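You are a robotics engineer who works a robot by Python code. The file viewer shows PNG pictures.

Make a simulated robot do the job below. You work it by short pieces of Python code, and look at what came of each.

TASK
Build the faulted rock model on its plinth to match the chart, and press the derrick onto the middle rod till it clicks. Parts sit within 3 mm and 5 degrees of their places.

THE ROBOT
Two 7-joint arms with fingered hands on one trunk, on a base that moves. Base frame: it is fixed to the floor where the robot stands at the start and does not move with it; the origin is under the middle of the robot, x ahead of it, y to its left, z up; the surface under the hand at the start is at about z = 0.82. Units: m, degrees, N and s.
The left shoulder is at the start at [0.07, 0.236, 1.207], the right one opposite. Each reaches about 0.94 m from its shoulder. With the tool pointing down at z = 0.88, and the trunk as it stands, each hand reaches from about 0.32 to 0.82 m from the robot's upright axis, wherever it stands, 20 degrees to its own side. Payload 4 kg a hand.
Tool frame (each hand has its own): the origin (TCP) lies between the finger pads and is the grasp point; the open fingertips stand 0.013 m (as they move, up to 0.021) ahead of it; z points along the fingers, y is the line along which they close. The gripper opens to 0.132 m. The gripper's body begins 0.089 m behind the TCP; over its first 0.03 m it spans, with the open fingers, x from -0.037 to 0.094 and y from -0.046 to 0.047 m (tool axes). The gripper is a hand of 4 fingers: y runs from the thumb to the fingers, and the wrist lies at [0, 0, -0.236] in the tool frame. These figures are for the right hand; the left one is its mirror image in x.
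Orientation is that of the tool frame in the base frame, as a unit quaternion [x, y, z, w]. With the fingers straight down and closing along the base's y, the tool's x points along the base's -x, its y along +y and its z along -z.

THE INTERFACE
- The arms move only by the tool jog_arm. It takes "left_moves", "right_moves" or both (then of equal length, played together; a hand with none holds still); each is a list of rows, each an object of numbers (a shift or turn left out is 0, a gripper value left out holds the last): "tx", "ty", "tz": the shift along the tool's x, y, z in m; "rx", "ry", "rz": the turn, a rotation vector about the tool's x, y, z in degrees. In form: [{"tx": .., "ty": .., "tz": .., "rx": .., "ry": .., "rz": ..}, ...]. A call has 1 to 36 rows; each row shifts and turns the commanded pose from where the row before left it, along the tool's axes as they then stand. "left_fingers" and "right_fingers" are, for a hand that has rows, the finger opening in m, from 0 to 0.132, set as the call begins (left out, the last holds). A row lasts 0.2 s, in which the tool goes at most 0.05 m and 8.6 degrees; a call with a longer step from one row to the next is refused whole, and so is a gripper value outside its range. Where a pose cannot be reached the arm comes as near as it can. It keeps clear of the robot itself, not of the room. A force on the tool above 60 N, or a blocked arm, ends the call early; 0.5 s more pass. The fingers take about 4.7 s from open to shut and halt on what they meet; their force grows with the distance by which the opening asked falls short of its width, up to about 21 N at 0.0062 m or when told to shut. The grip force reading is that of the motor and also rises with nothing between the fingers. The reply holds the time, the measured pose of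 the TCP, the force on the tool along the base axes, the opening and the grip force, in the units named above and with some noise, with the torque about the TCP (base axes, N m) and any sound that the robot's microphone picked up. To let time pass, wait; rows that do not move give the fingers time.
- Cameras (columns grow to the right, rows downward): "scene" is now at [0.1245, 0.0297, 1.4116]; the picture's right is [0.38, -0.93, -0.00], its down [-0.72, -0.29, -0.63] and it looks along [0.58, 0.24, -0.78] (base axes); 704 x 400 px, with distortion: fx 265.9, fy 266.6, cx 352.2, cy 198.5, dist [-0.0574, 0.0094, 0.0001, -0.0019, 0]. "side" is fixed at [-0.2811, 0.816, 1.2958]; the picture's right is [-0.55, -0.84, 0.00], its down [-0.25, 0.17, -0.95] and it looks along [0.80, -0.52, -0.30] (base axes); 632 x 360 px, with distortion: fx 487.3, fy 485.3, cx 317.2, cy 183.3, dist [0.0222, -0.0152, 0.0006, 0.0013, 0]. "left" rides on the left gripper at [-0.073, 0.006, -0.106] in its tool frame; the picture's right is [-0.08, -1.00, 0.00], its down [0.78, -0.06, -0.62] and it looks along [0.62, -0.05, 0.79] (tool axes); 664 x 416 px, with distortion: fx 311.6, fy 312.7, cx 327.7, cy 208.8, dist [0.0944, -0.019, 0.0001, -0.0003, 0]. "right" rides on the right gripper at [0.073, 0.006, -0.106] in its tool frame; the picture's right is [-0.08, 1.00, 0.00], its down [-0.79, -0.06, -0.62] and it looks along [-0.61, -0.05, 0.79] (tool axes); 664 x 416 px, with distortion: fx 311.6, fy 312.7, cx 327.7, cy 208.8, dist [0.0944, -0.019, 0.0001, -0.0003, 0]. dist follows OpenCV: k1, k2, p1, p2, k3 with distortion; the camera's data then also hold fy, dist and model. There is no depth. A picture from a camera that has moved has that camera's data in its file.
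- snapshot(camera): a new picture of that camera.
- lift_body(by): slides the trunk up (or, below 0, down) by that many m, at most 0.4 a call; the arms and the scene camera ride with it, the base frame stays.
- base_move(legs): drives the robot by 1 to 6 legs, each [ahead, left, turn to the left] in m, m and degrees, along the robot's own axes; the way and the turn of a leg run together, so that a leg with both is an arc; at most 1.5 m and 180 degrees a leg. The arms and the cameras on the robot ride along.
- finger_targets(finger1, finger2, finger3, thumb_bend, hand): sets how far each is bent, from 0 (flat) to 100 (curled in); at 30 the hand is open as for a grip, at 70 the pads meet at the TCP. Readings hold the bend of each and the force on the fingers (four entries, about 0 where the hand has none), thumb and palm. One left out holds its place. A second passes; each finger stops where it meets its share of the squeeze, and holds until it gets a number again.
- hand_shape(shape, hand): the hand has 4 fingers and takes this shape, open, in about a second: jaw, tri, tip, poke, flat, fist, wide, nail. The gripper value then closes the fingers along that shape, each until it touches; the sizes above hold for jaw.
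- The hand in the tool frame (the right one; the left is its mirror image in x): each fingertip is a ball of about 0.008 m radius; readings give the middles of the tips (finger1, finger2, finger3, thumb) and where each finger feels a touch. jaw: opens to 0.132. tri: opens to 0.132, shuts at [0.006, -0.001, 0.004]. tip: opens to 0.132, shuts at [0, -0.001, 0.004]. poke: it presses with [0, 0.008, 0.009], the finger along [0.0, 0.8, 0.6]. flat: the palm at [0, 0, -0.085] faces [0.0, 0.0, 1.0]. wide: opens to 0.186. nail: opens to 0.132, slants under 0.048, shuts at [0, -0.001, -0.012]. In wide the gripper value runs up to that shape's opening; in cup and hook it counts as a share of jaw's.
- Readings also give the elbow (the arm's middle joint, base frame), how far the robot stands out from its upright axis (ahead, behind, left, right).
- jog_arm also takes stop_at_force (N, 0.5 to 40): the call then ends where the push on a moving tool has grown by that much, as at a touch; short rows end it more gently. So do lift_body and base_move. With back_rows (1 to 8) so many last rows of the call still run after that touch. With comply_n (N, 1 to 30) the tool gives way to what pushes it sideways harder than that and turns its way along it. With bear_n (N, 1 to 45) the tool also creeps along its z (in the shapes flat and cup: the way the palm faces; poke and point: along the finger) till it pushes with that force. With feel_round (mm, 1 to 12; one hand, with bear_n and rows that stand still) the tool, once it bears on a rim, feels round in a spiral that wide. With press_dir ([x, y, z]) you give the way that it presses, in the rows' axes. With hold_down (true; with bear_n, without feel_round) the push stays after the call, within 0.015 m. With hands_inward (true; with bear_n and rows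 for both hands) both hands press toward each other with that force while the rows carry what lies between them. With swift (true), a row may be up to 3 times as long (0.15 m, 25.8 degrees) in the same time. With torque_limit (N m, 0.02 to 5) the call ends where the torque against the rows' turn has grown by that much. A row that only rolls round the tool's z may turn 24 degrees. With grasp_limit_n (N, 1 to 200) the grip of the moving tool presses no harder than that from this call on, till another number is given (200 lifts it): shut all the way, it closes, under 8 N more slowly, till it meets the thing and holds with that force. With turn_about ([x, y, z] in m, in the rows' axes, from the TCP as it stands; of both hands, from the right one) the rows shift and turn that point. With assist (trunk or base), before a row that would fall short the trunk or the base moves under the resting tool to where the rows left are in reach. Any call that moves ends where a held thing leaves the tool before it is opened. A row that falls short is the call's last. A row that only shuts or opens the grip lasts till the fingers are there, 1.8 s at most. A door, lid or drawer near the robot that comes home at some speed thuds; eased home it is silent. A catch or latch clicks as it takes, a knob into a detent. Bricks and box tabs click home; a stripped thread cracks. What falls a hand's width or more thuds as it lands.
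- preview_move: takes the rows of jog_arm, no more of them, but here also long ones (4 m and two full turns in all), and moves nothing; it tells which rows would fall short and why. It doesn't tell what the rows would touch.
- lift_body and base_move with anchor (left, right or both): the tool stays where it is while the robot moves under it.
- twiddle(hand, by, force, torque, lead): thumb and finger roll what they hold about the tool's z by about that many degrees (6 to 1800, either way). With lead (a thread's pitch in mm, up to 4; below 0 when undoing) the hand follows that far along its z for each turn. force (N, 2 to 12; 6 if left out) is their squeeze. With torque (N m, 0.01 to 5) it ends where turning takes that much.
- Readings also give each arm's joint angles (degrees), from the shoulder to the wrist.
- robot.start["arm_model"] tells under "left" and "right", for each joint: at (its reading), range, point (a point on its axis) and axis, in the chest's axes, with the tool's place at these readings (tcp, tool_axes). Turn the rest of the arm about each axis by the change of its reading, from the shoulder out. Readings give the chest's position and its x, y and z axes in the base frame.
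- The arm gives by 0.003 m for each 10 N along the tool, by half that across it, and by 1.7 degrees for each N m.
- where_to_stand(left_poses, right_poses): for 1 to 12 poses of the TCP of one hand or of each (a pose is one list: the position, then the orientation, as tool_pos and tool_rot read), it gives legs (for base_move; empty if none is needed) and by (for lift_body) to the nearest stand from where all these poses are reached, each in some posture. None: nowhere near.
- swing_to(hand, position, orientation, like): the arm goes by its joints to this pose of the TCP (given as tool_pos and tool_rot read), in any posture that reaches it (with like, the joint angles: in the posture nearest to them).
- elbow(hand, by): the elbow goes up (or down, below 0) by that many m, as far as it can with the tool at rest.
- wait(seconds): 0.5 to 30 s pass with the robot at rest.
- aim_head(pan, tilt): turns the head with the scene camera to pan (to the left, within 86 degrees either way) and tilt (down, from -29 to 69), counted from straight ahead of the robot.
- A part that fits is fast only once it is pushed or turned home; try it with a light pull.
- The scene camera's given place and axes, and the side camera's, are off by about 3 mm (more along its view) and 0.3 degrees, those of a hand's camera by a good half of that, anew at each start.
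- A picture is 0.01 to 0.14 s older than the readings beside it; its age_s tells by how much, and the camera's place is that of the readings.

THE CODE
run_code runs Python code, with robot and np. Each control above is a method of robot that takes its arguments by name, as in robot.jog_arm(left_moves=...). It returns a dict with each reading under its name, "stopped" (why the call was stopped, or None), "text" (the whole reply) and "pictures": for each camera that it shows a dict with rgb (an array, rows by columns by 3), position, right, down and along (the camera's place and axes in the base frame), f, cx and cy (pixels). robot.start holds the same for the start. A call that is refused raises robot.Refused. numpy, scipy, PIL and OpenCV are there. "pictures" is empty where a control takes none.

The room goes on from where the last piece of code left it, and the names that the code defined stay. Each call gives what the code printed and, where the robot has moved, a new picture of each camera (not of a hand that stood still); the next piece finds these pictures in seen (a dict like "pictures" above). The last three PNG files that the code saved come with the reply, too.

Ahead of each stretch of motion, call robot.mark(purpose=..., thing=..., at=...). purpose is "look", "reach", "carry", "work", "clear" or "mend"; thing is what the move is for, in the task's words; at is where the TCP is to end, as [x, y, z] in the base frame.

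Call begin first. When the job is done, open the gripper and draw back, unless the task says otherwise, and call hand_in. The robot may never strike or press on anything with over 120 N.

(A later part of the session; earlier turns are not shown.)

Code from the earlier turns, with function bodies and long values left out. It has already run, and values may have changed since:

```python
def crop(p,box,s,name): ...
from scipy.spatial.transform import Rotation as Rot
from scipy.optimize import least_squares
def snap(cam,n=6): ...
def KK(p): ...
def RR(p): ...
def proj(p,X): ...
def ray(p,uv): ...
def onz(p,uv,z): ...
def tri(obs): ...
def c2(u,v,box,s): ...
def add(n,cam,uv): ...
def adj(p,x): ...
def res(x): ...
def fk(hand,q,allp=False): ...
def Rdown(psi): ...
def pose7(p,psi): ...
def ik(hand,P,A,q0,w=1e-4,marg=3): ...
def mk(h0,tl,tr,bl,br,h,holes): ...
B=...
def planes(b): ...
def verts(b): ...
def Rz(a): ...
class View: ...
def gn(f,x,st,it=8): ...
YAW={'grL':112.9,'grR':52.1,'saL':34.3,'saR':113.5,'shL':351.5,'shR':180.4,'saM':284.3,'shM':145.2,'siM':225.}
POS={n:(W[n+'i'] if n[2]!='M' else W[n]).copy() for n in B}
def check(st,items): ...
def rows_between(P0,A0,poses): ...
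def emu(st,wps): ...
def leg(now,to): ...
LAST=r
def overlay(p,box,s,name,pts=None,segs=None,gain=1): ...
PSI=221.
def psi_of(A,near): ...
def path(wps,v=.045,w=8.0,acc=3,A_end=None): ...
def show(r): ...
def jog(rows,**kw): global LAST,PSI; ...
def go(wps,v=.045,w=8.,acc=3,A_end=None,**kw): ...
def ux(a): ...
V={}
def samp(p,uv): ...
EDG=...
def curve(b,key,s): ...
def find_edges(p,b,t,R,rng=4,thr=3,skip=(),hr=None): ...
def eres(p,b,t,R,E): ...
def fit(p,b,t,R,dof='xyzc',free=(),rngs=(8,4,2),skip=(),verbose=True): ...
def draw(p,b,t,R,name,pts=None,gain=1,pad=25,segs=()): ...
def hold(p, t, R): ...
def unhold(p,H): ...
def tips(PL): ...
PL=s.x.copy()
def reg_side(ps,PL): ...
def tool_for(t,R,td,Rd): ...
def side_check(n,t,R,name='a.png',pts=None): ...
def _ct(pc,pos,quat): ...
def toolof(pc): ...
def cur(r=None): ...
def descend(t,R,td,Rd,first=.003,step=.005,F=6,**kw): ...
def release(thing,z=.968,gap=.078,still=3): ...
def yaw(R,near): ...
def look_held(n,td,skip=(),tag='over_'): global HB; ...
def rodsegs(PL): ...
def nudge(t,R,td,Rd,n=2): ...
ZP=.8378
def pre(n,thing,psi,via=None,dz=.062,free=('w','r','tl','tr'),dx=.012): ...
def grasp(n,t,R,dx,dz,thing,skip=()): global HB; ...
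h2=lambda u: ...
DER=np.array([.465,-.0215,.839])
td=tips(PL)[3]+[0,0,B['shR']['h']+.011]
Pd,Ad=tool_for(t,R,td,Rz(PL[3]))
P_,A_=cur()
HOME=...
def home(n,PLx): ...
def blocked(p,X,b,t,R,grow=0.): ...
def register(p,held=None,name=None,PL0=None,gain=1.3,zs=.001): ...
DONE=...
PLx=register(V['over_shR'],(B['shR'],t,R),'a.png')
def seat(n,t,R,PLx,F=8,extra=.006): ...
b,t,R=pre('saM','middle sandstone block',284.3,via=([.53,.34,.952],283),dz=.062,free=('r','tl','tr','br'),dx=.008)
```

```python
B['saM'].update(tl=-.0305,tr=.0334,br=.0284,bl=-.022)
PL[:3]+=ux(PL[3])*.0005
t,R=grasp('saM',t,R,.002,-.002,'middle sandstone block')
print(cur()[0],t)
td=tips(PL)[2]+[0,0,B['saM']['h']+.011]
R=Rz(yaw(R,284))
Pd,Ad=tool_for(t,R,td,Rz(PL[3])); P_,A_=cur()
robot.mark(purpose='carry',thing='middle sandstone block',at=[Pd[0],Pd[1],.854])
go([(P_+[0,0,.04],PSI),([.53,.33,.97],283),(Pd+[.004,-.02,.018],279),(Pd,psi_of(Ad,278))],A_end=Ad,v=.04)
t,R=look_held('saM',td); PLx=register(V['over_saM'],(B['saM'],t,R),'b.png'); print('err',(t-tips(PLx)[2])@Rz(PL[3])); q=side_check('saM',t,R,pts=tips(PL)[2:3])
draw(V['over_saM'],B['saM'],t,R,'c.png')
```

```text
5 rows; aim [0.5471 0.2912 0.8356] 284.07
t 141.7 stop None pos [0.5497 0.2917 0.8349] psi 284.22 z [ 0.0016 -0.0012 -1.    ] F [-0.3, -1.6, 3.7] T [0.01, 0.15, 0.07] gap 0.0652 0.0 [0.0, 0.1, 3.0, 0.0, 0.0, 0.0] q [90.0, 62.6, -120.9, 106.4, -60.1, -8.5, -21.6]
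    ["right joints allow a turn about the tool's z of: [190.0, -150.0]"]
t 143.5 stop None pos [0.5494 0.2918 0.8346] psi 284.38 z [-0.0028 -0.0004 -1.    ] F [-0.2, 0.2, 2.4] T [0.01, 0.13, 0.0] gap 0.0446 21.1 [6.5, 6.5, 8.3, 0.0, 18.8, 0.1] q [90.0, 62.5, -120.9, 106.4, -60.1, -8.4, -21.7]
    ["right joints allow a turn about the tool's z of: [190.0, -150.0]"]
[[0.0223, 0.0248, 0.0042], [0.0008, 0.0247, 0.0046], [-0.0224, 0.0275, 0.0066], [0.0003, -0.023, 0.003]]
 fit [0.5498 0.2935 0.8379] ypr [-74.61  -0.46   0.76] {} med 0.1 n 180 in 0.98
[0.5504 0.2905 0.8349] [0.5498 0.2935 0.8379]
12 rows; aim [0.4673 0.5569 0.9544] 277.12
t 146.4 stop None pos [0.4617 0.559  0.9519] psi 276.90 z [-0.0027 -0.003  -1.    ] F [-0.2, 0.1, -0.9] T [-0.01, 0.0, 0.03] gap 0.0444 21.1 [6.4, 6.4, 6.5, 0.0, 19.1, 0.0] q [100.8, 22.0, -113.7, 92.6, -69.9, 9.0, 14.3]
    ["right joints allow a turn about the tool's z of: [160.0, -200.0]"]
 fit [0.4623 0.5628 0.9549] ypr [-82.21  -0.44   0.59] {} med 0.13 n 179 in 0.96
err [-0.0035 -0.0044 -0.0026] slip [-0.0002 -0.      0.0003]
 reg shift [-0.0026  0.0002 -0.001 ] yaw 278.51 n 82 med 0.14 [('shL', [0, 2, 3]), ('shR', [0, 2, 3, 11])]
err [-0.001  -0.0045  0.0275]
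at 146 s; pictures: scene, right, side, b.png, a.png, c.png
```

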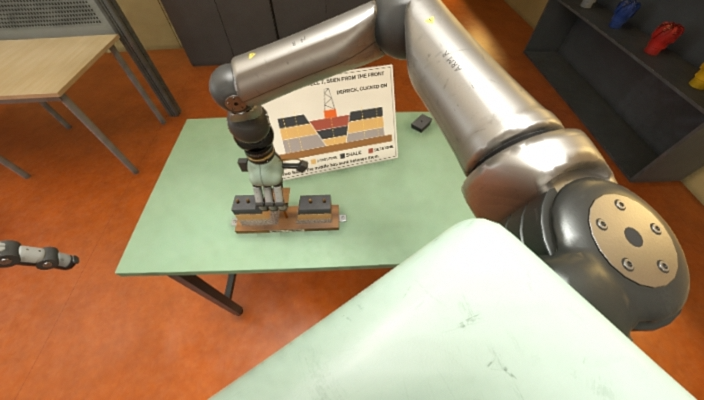

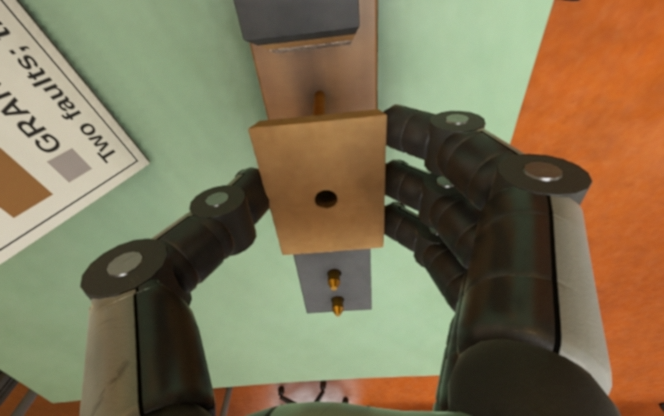

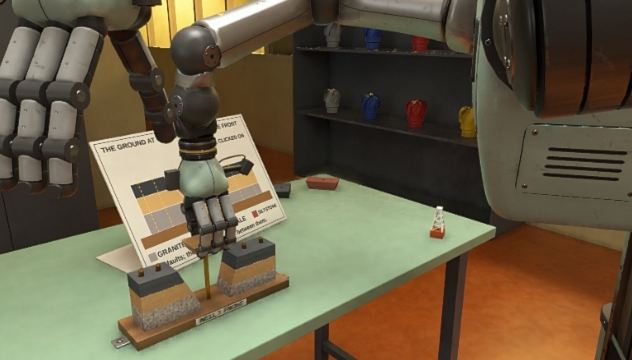

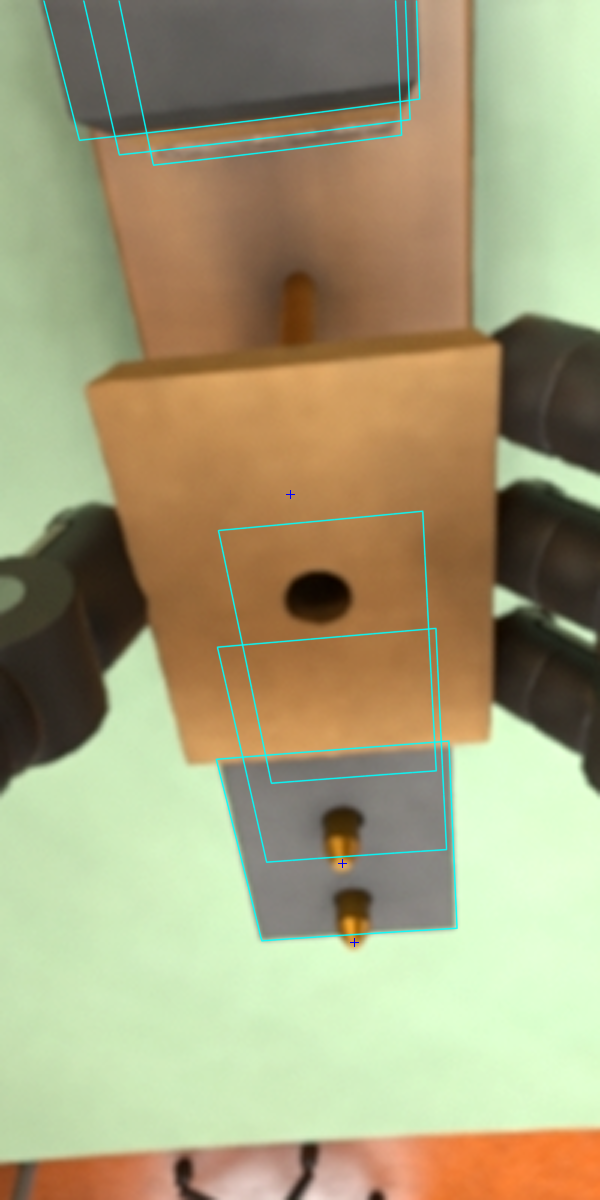

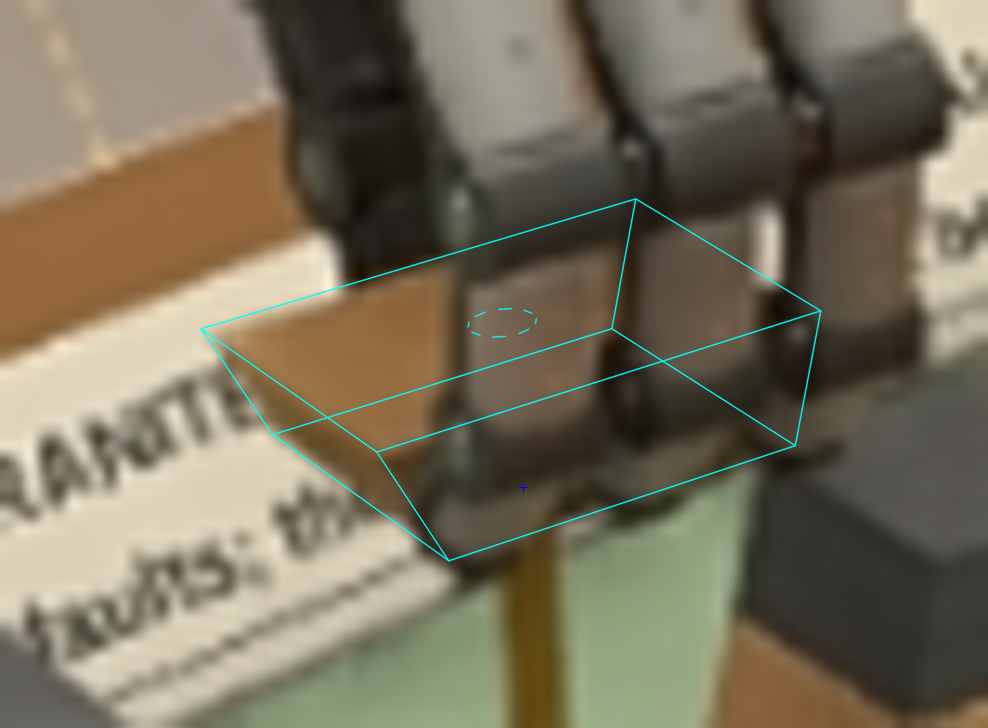

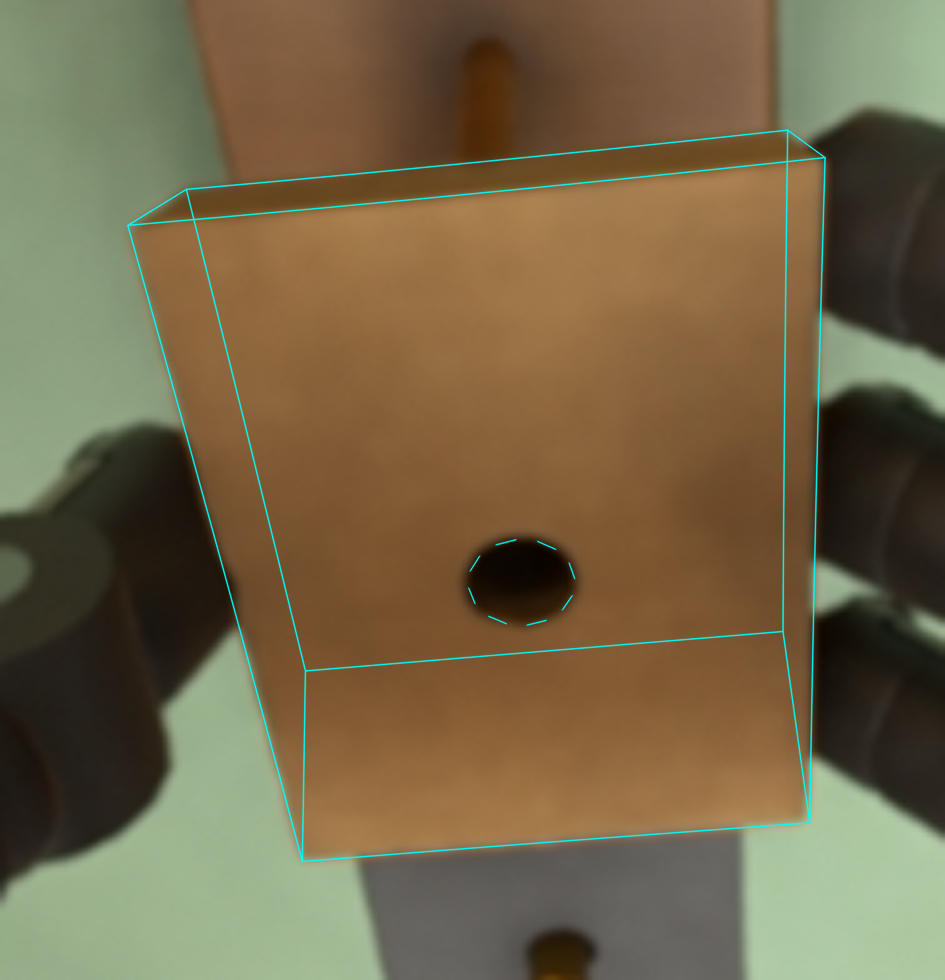

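```python
p=V['over_saM']
print('rod foot',(onz(p,c2(298,289,(220,0),3),ZP)[0]-PL[:3])@Rz(PL[3]),'L tips',(onz(p,[c2(354,943,(220,0),3),c2(342,865,(220,0),3)],tips(PL)[0,2])-tips(PL)[:2])@Rz(PL[3]))
PL0=PL.copy(); PL0[:3]+=ux(PL[3])*.002
PLx=register(p,(B['saM'],t,R),PL0=PL0)
td=tips(PL)[2]+ux(PL[3])*(-.0008)+[0,0,B['saM']['h']+.005]
nudge(t,R,td,Rz(PL[3]))
t,R=look_held('saM',td); PLx=register(V['over_saM'],(B['saM'],t,R),'b.png',PL0=PL0); print('err',(t-tips(PLx)[2])@Rz(PL[3])); q=side_check('saM',t,R,pts=tips(PL)[2:3])
```

```text
rod foot [-0.0005  0.0005  0.0009] L tips [[-0.0013 -0.0001  0.    ]
 [-0.0019 -0.      0.    ]]
 reg shift [-0.0001  0.0002  0.0005] yaw 278.57 n 85 med 0.19 [('shL', [0, 2, 3]), ('shR', [0, 2, 3, 11])]
t 147.2 stop None pos [0.4676 0.5563 0.9492] psi 277.38 z [-0.0117  0.0049 -0.9999] F [1.1, 0.7, -0.6] T [0.01, 0.0, 0.01] gap 0.0444 20.9 [6.5, 6.3, 6.5, 0.0, 19.2, 0.1] q [100.5, 22.9, -113.9, 92.1, -69.2, 9.3, 12.4]
    ["right joints allow a turn about the tool's z of: [160.0, -200.0]"]
 fit [0.4683 0.5614 0.9524] ypr [-81.37  -0.08  -0.27] {} med 0.17 n 178 in 0.98
err [-0.0004  0.0014  0.001 ] slip [-0.      0.     -0.0001]
 reg shift [-0.0027  0.0004 -0.0008] yaw 278.75 n 86 med 0.15 [('shL', [0, 2, 3]), ('shR', [0, 2, 3])]
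err [0.0014 0.0009 0.0247]
at 147 s; pictures: scene, right, side, b.png, a.png
```

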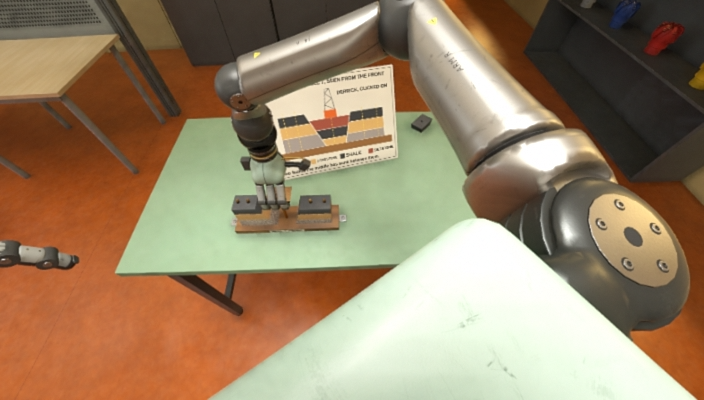

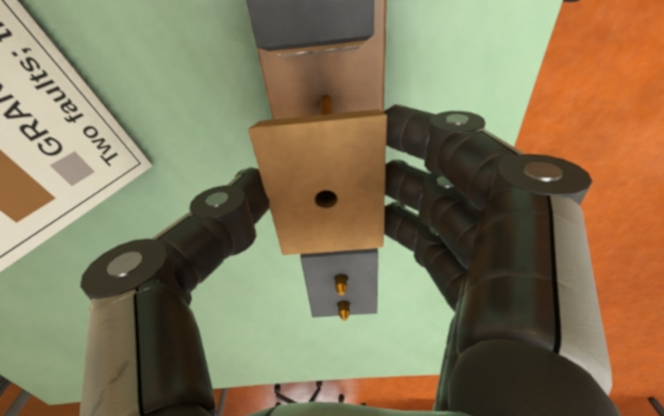

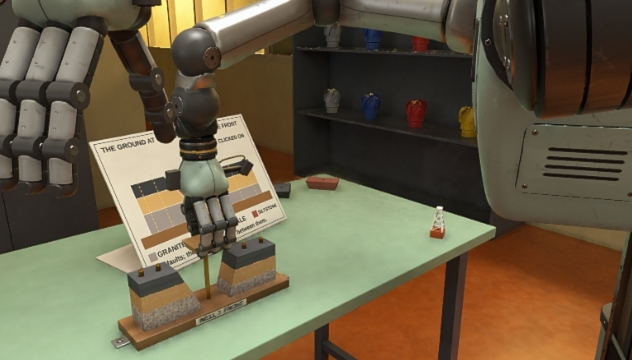

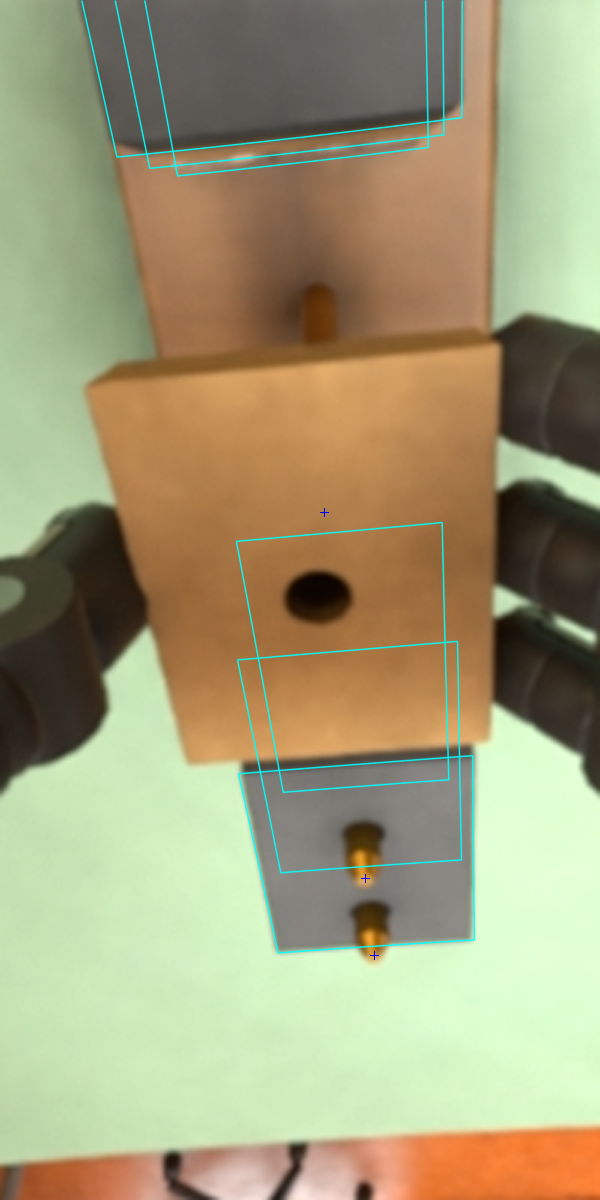

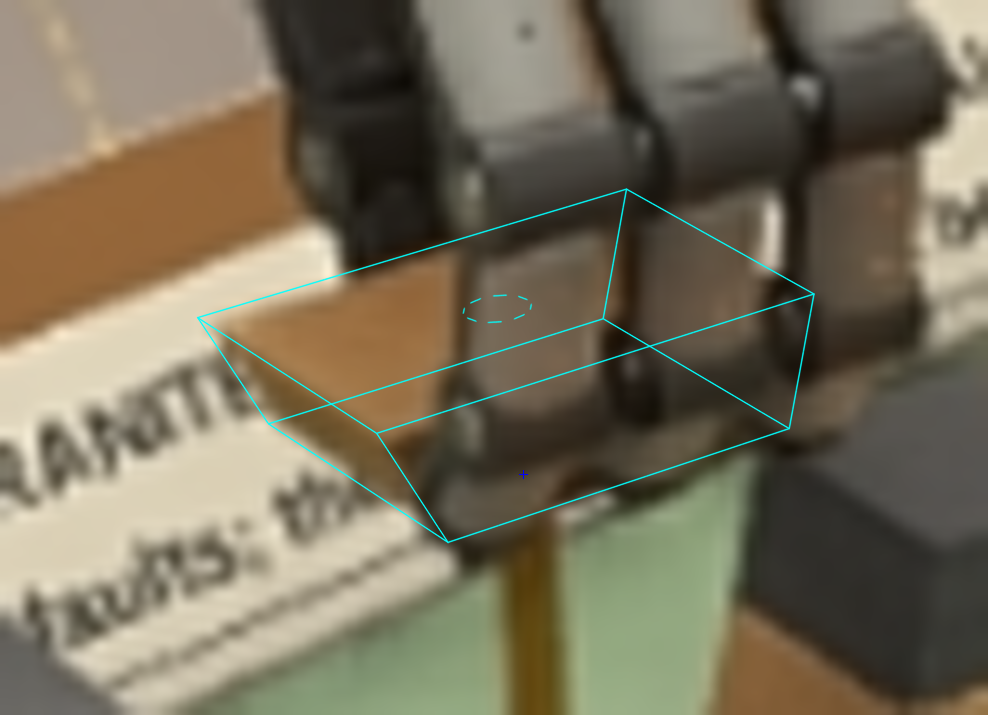

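```python
PLx=PL.copy(); PLx[:3]+=Rz(PL[3])@[-.0012,.0005,0]
t,R=seat('saM',t,R,PLx,F=7); q=side_check('saM',t,R); print(LAST.get('right_touch'))
```

```text
aim [0.4674 0.558  0.8471]
t 152.2 stop stopped in row 22 (right hand): the force on the tool changed by as much as was asked; the commanded pose now lies on the row's line, as far along as the tool got pos [0.4665 0.5586 0.8517] psi 277.38 z [-0.0047  0.0068 -1.    ] F [-1.6, 0.8, -0.7] T [0.02, 0.06, 0.0] gap 0.0444 21.0 [7.2, 6.7, 7.8, 0.0, 18.4, 0.0] q [90.6, 19.8, -118.1, 84.9, -61.7, 3.0, 9.3]
    ["right joints allow a turn about the tool's z of: [170.0, -190.0]", "stopped in row 22 (right hand): the force on the tool changed by as much as was asked; the commanded pose now lies on the row's line, as far along as the tool got"]
 fit [0.4674 0.5609 0.8556] ypr [-81.33  -1.05   0.14] {} med 0.1 n 73 in 0.97
err [ 0.0003 -0.0001 -0.0004] slip [0.0001 0.0004 0.0003]
[[0.0236, 0.0239, 0.0052], [-0.0006, 0.0247, 0.0047], [-0.0231, 0.0261, 0.0064], [-0.0001, -0.0226, 0.0029]]
at 152 s; pictures: scene, right, side, a.png
```

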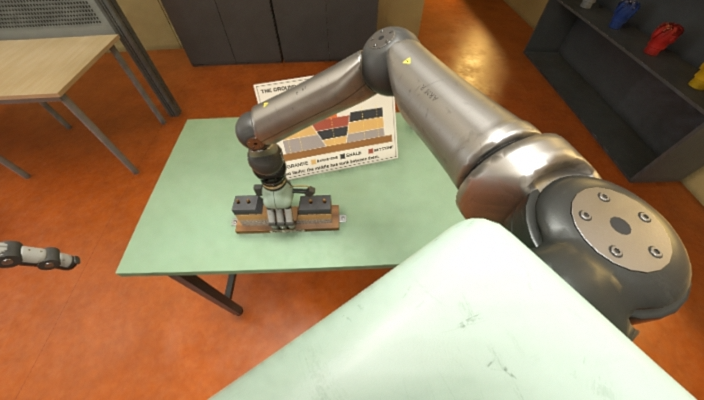

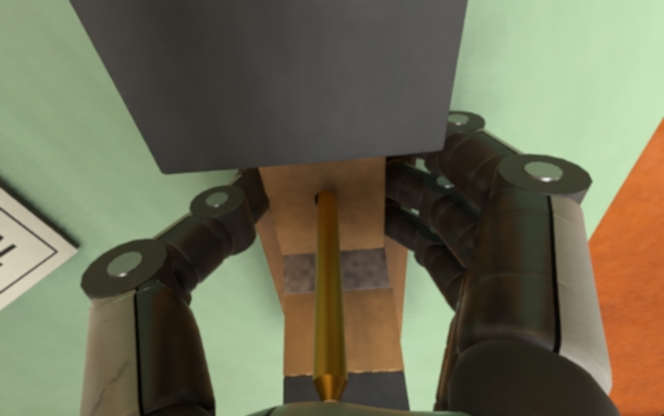

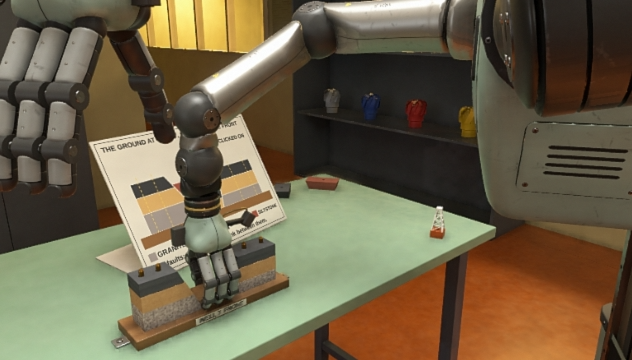

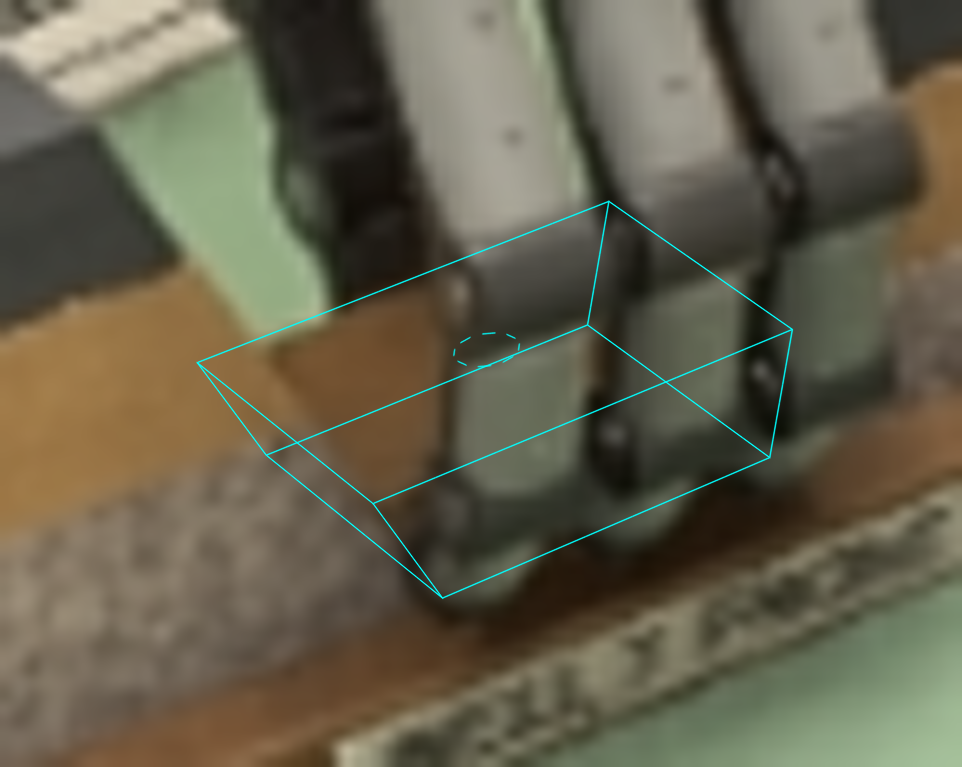

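```python
DONE.append('saM')
release('middle sandstone block',z=.96,gap=.066,still=2)
V['up_saM']=p=snap('right',4); PLx=register(p,None,'a.png')
b,t,R,E=fit(p,B['saM'],*home('saM',PLx),skip=(('h',0),),rngs=(3,2)); print((t-home('saM',PLx)[0])@Rz(PL[3]))
def emu(st,wps):
    x,y,h,dz=st; x0,y0,h0=LAST['robot x, y, heading']; P0,A0=cur(); p0=P0; s0=PSI; poses=[]
    for p,psi in wps:
        p1=Rz(h0-h)@(np.array(p)-[x,y,dz])+[x0,y0,0]; s1=psi-h+h0; n=int(abs(s1-s0)//80)+1
        for i in range(1,n+1): poses.append((p0+(p1-p0)*i/n,Rdown(s0+(s1-s0)*i/n)))
        p0,s0=p1,s1
    return len(poses),robot.preview_move(right_moves=rows_between(P0,A0,poses))['text'].split('\n')[0][:150]
M=[.467,.56]
for st in [(.11,.29,41,0),(.144,.341,30,0),(.15,.37,30,0),(.17,.38,30,.05)]:
    print(st)
    for n,pp,psi,via in [('shM',[.94,.144],145.2,[.70,.12]),('siM',[.93,0],225,[.65,.15]),('der',DER[:2],300.3,[.62,.16])]:
        print('  ',n,emu(st,[([.55,.56,.96],278.4),([*via,.92],(psi+278)/2),([*pp,.905],psi),([*pp,.836],psi),([*pp,.88],psi),([*via,.92],(psi+278)/2),([.54,.4,.965],278.4),([*M,.965],278.4),([*M,.87],278.4)]))
```

```text
t 155.7 stop None pos [0.4657 0.5575 0.9625] psi 277.38 z [ 0.0025  0.0058 -1.    ] F [-0.7, 0.2, -0.6] T [0.01, -0.02, 0.01] gap 0.0664 0.1 [0.1, 0.0, 0.0, 0.1, 0.0, 0.0] q [101.4, 22.8, -113.0, 93.0, -70.8, 9.1, 13.3]
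    ["right joints allow a turn about the tool's z of: [160.0, -200.0]"]
 reg shift [-0.0013 -0.0007 -0.0015] yaw 279.04 n 219 med 0.4 [('grL', [9, 10]), ('saL', [1, 9, 10]), ('shL', [0, 1, 2, 3, 9, 10]), ('shR', [0, 2, 3]), ('saM', [0, 1, 2, 3])]
 fit [0.4667 0.56   0.854 ] ypr [-81.19   0.     0.  ] {} med 0.14 n 83 in 0.99
[ 0.0012  0.0003 -0.0004]
(0.11, 0.29, 41, 0)
   shM (9, 'every row is in reach')
   siM (9, 'every row is in reach')
   der (9, 'every row is in reach')
(0.144, 0.341, 30, 0)
   shM (9, 'every row is in reach')
   siM (9, 'every row is in reach')
   der (9, 'every row is in reach')
(0.15, 0.37, 30, 0)
   shM (9, 'every row is in reach')
   siM (9, 'every row is in reach')
   der (9, 'every row is in reach')
(0.17, 0.38, 30, 0.05)
   shM (9, 'every row is in reach')
   siM (9, 'every row is in reach')
   der (9, 'every row is in reach')
at 156 s; pictures: scene, right, side, a.png
```

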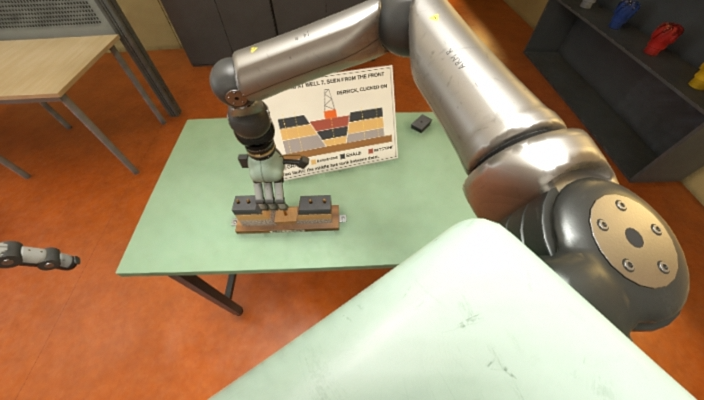

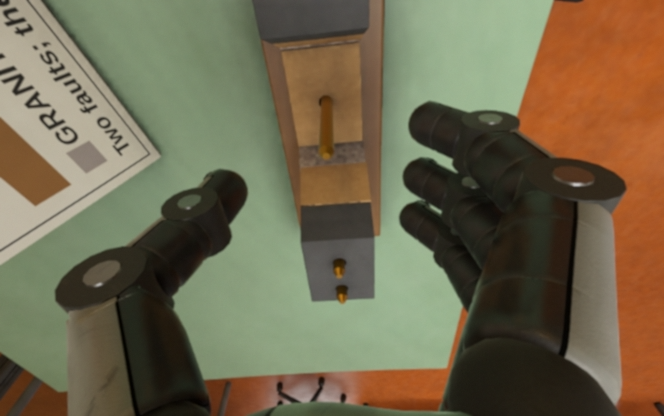

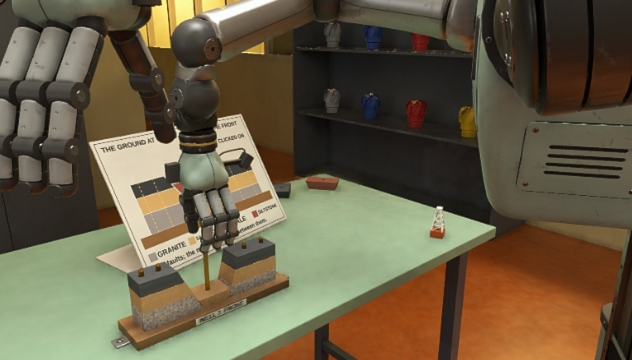

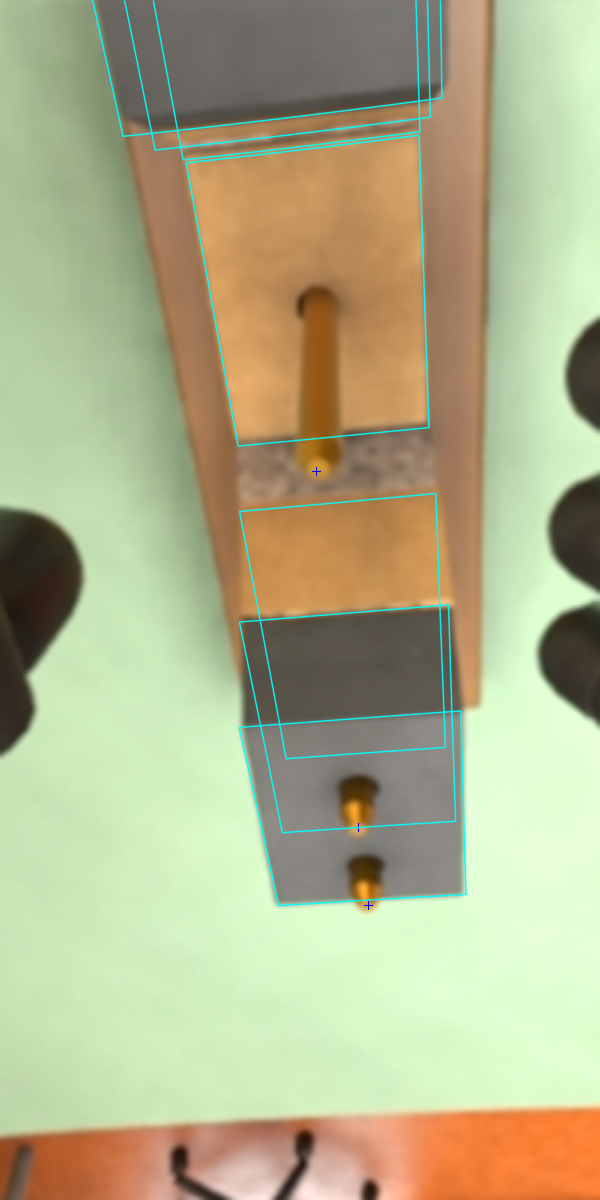

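```python
robot.mark(purpose='reach',thing='middle shale block',at=[.94,.144,.839])
go([([.51,.38,.96],245),([.57,.16,.925],195)])
r=robot.base_move(legs=[leg(np.array(LAST['robot x, y, heading']),(.148,.345,31))]); LAST=r; PSI=psi_of(cur()[1],PSI); show(r); print(r['robot x, y, heading'],r['left_tool_pos'])
p=V['far']=snap('right',5)
for n in ['shM','siM']:
    b,t,R,E=fit(p,B[n],POS[n]+[-.001,.003,.002],Rz(YAW[n]),dof='xyc',rngs=(6,4),verbose=False)
    b,t,R,E=fit(p,B[n],t,R,dof='xyc',free=('tl','tr','bl','br'),rngs=(3,2)); draw(p,b,t,R,n+'.png',gain=1.4,pad=12)
```

```text
13 rows; aim [0.57  0.16  0.925] 195
t 159.3 stop None pos [0.5702 0.1611 0.9226] psi 195.17 z [-0.0003  0.002  -1.    ] F [-1.3, -0.1, 0.5] T [0.02, -0.02, -0.03] gap 0.0664 0.1 [0.0, 0.0, 0.0, 0.0, 0.0, 0.0] q [101.5, 88.4, -115.8, 114.3, -76.5, -5.7, 51.0]
    ["right joints allow a turn about the tool's z of: [120.0, -220.0]"]
t 161.5 stop None pos [0.7078 0.1186 0.9229] psi 184.93 z [-0.0001  0.002  -1.    ] F [-0.1, 0.5, 0.4] T [-0.02, 0.01, 0.01] gap 0.0664 0.1 [0.0, 0.0, 0.0, 0.0, 0.0, 0.0] q [101.5, 88.3, -115.8, 114.3, -76.5, -5.7, 51.1]
[0.1474, 0.3449, 30.6] [0.3623, 0.7771, 1.2103]
 fit [0.9402 0.1433 0.8431] ypr [145.3   0.    0. ] {'tl': np.float64(-41.56), 'tr': np.float64(39.83), 'bl': np.float64(-28.92), 'br': np.float64(32.6)} med 0.19 n 107 in 0.98
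 fit [ 0.9318 -0.0018  0.845 ] ypr [-134.97    0.      0.  ] {'tl': np.float64(-53.55), 'tr': np.float64(51.06), 'bl': np.float64(-40.85), 'br': np.float64(-19.47)} med 0.09 n 90 in 1.0
at 162 s; pictures: scene, right, left, side, shM.png, siM.png
```

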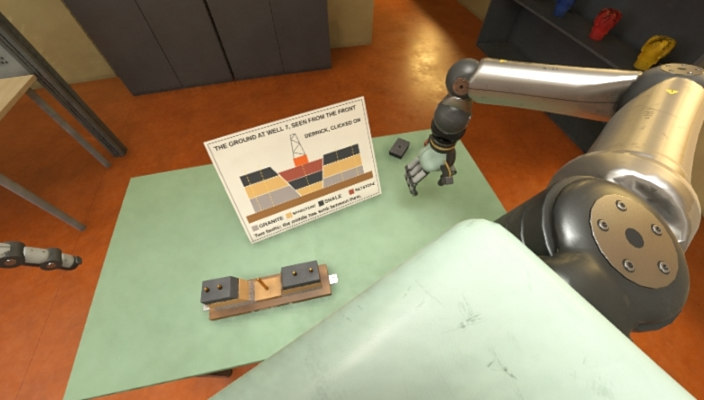

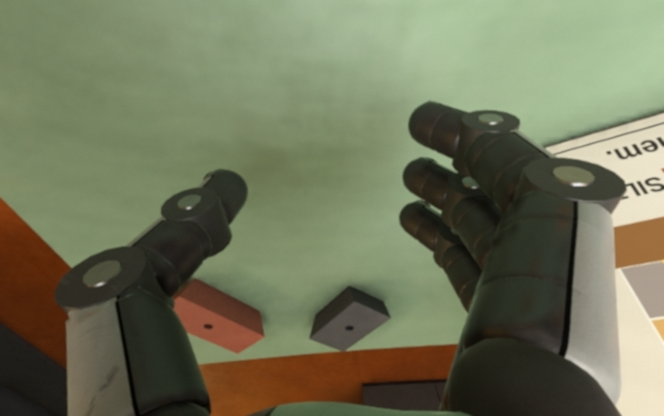

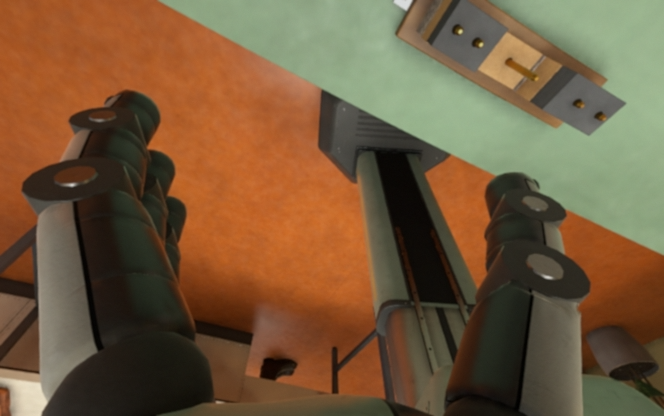

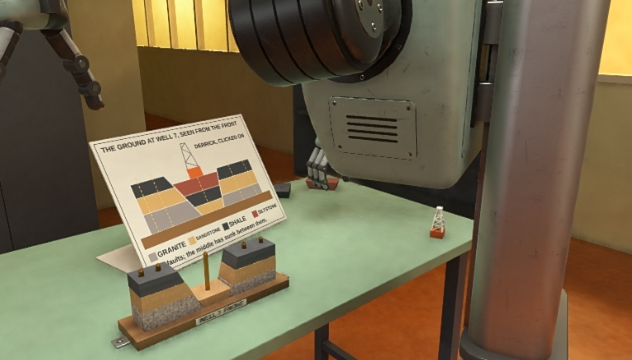

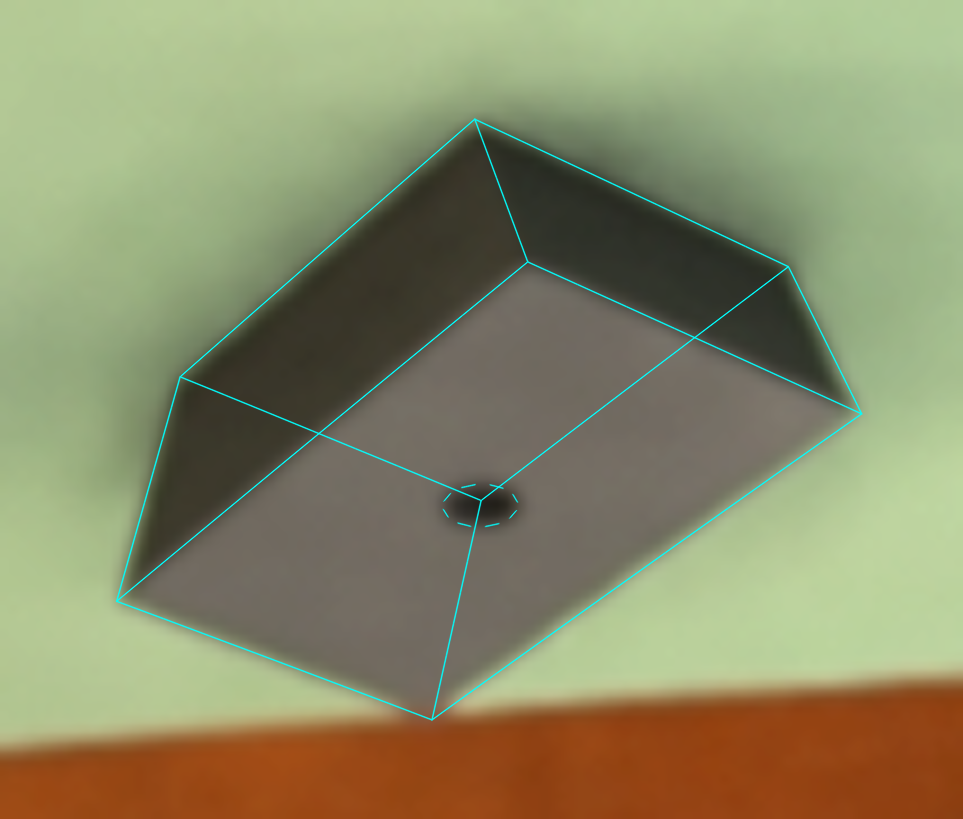

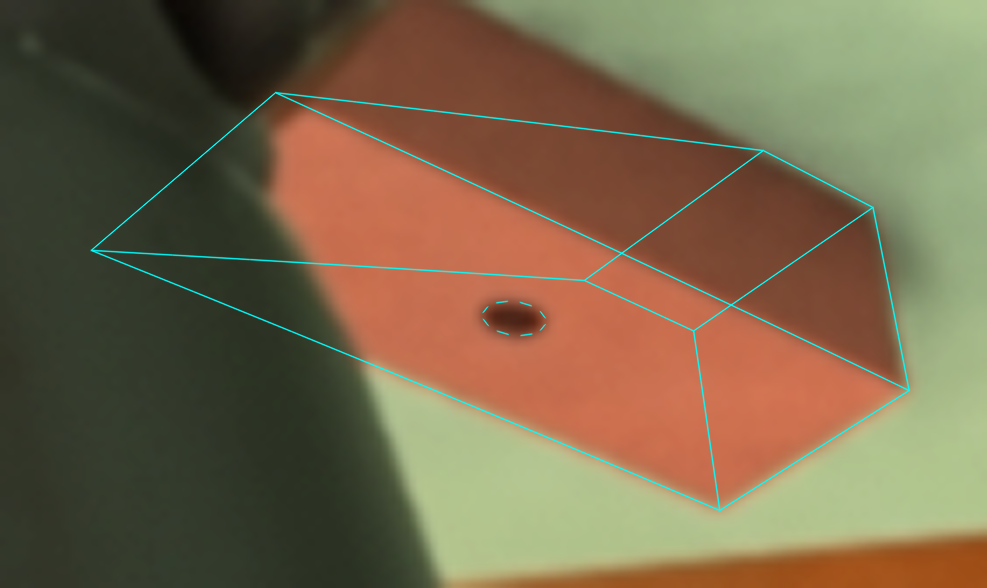

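```python
B['shM'].update(tl=-.0414,tr=.0395,bl=-.0305,br=.0334); B['siM'].update(tl=-.0535,tr=.0464,bl=-.0414,br=.0395)
b,t,R=pre('shM','middle shale block',145.3,via=([.85,.11,.915],160),dz=.062,free=('r','tl','tr'),dx=.002)
```

```text
8 rows; aim [0.9373 0.1451 0.9031] 145.3
t 163.6 stop None pos [0.9369 0.1428 0.9035] psi 145.45 z [ 0.  0. -1.] F [-0.2, 0.8, 0.9] T [-0.04, 0.02, 0.0] gap 0.0664 0.1 [0.0, 0.1, 0.0, 0.0, 0.0, 0.0] q [89.9, 50.3, -116.3, 45.1, -70.5, 18.3, 63.3]
    ["right joints allow a turn about the tool's z of: [120.0, -250.0]"]
 fit [0.9389 0.142  0.8427] ypr [145.24   0.     0.  ] {'r': np.float64(4.47), 'tl': np.float64(-41.76), 'tr': np.float64(39.76)} med 0.1 n 133 in 1.0
at 164 s; pictures: scene, right, side, a.png
```

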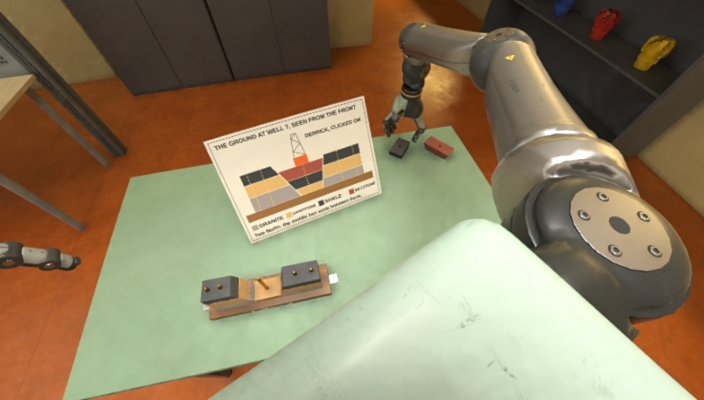

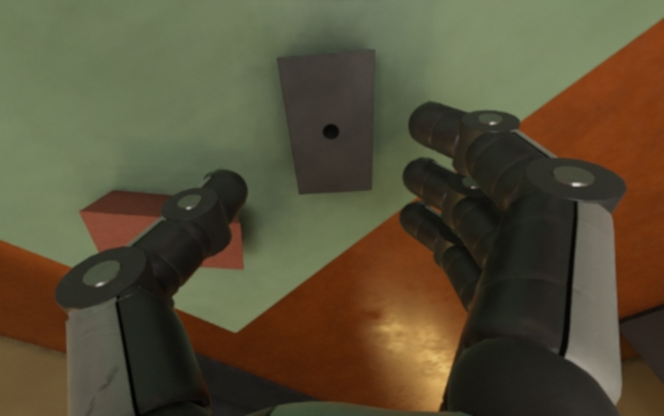

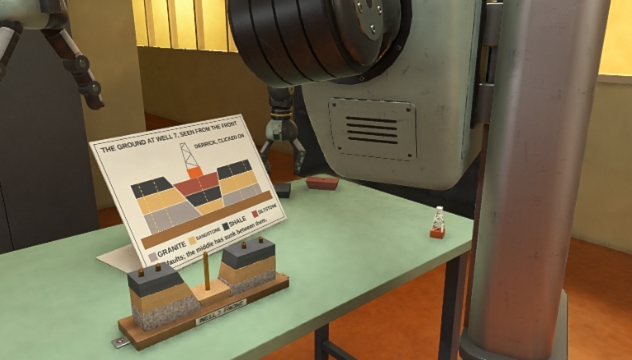

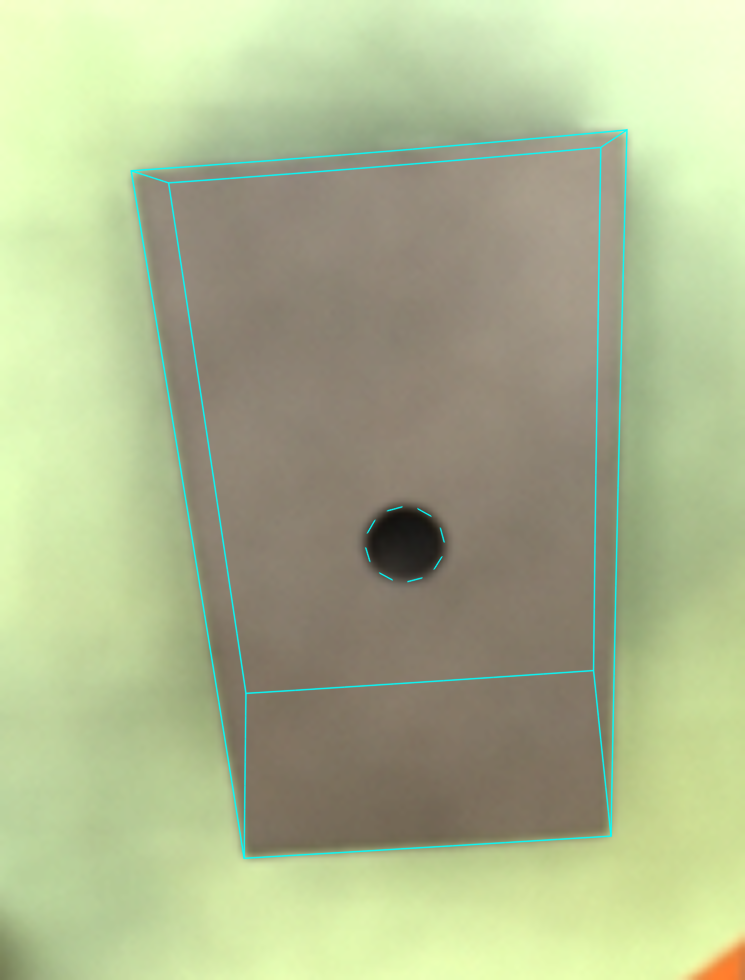

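```python
CH=np.array([[0.61,0.626,.82],[.76,.229,.82],[.894,.284,1.083],[.75,.678,1.081]])
CHP=np.array([CH[0]+(CH[1]-CH[0])*a+(CH[3]-CH[0])*b_ for a in np.linspace(0,1,43) for b_ in np.linspace(0,1,31)])
HP=np.array([[x,y,z] for x in(-.055,.055) for y in(-.05,.05) for z in(.022,)]+[[x,y,-.047] for x in(-.035,.035) for y in(-.075,.075)]+[[x,y,z] for x in(-.06,.1) for y in(-.045,.045) for z in(-.089,-.17,-.25)])
def chart_clear(wps):
    P_,A_=cur(); m=1
    for r_ in path(wps):
        P_=P_+A_@[r_['tx'],r_['ty'],r_['tz']]; A_=A_@Rot.from_rotvec([r_['rx'],r_['ry'],r_['rz']],degrees=True).as_matrix()
        m=min(m,np.linalg.norm((HP@A_.T+P_)[:,None]-CHP,axis=2).min())
    print('chart clearance',round(m,3)); assert m>.02; return wps
def carry_mid(n,t,R,thing,vias):
    td=tips(PL)[2]+[0,0,B[n]['h']+.012]
    Pd,Ad=tool_for(t,Rz(yaw(R,PSI)),td,Rz(PL[3]+.3))
    robot.mark(purpose='carry',thing=thing,at=[Pd[0],Pd[1],ZP+HOME[n][1]-.004])
    go(chart_clear(vias+[(Pd+[.006,-.022,.018],276),(Pd,psi_of(Ad,278))]),A_end=Ad)
    t,R=look_held(n,td); return t,R
t,R=grasp('shM',t,R,.0,-.003,'middle shale block'); P_,A_=cur()
t,R=carry_mid('shM',t,R,'middle shale block',[(P_+[-.005,-.01,.065],PSI+2),([.68,.10,.925],200),([.53,.38,.98],255)])
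PLx=register(V['over_shM'],(B['shM'],t,R),'b.png',PL0=PL0); print('err',(t-tips(PLx)[2])@Rz(PL[3])); q=side_check('shM',t,R,pts=tips(PL)[2:3])
draw(V['over_shM'],B['shM'],t,R,'c.png',gain=1.6)
```

```text
5 rows; aim [0.9389 0.142  0.8397] 145.24
t 165.1 stop None pos [0.9421 0.1445 0.8396] psi 145.09 z [ 0.0057 -0.0018 -1.    ] F [0.2, -1.7, 0.0] T [0.04, 0.01, 0.0] gap 0.0664 0.0 [0.1, 0.0, 0.1, 0.1, 0.0, 0.1] q [80.5, 44.2, -116.4, 34.2, -63.7, 22.2, 62.7]
    ["right joints allow a turn about the tool's z of: [120.0, -250.0]"]
t 166.9 stop None pos [0.9424 0.1444 0.8393] psi 145.09 z [ 0.0063  0.0001 -1.    ] F [0.0, -0.8, 0.3] T [0.01, 0.0, 0.02] gap 0.0434 19.2 [5.9, 6.2, 6.0, 0.0, 18.9, 0.0] q [80.4, 44.2, -116.4, 34.2, -63.6, 22.3, 62.7]
    ["right joints allow a turn about the tool's z of: [120.0, -250.0]"]
[[0.0231, 0.0242, 0.0046], [0.0003, 0.0242, 0.0048], [-0.0232, 0.0236, 0.0054], [0.0006, -0.0235, 0.0039]]
 fit [0.9388 0.1429 0.8429] ypr [145.35   0.24   0.14] {} med 0.16 n 113 in 0.96
chart clearance 0.036
22 rows; aim [0.4658 0.5598 0.9606] 278.33
t 172.5 stop None pos [0.4645 0.5598 0.9632] psi 278.44 z [-0.003   0.0026 -1.    ] F [0.2, -0.3, -1.8] T [0.01, 0.0, 0.0] gap 0.0435 17.6 [5.5, 5.8, 5.6, 0.0, 17.0, 0.1] q [102.7, 6.3, -109.3, 113.9, -68.3, 4.4, 38.6]
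    ["right joints allow a turn about the tool's z of: [130.0, -220.0]"]
 fit [0.4655 0.5601 0.9655] ypr [-81.19   0.06  -0.01] {} med 0.18 n 111 in 0.97
err [-0.0004 -0.0016  0.0016] slip [ 0.0001 -0.0002  0.0004]
 reg shift [ 0.      0.0001 -0.0001] yaw 278.73 n 133 med 0.51 [('saR', [3]), ('shL', [0, 2, 3]), ('shR', [0, 2, 3, 8, 11]), ('saM', [0, 1, 2])]
err [-0.0004 -0.0017  0.0372]
at 173 s; pictures: scene, right, side, b.png, a.png, c.png
```

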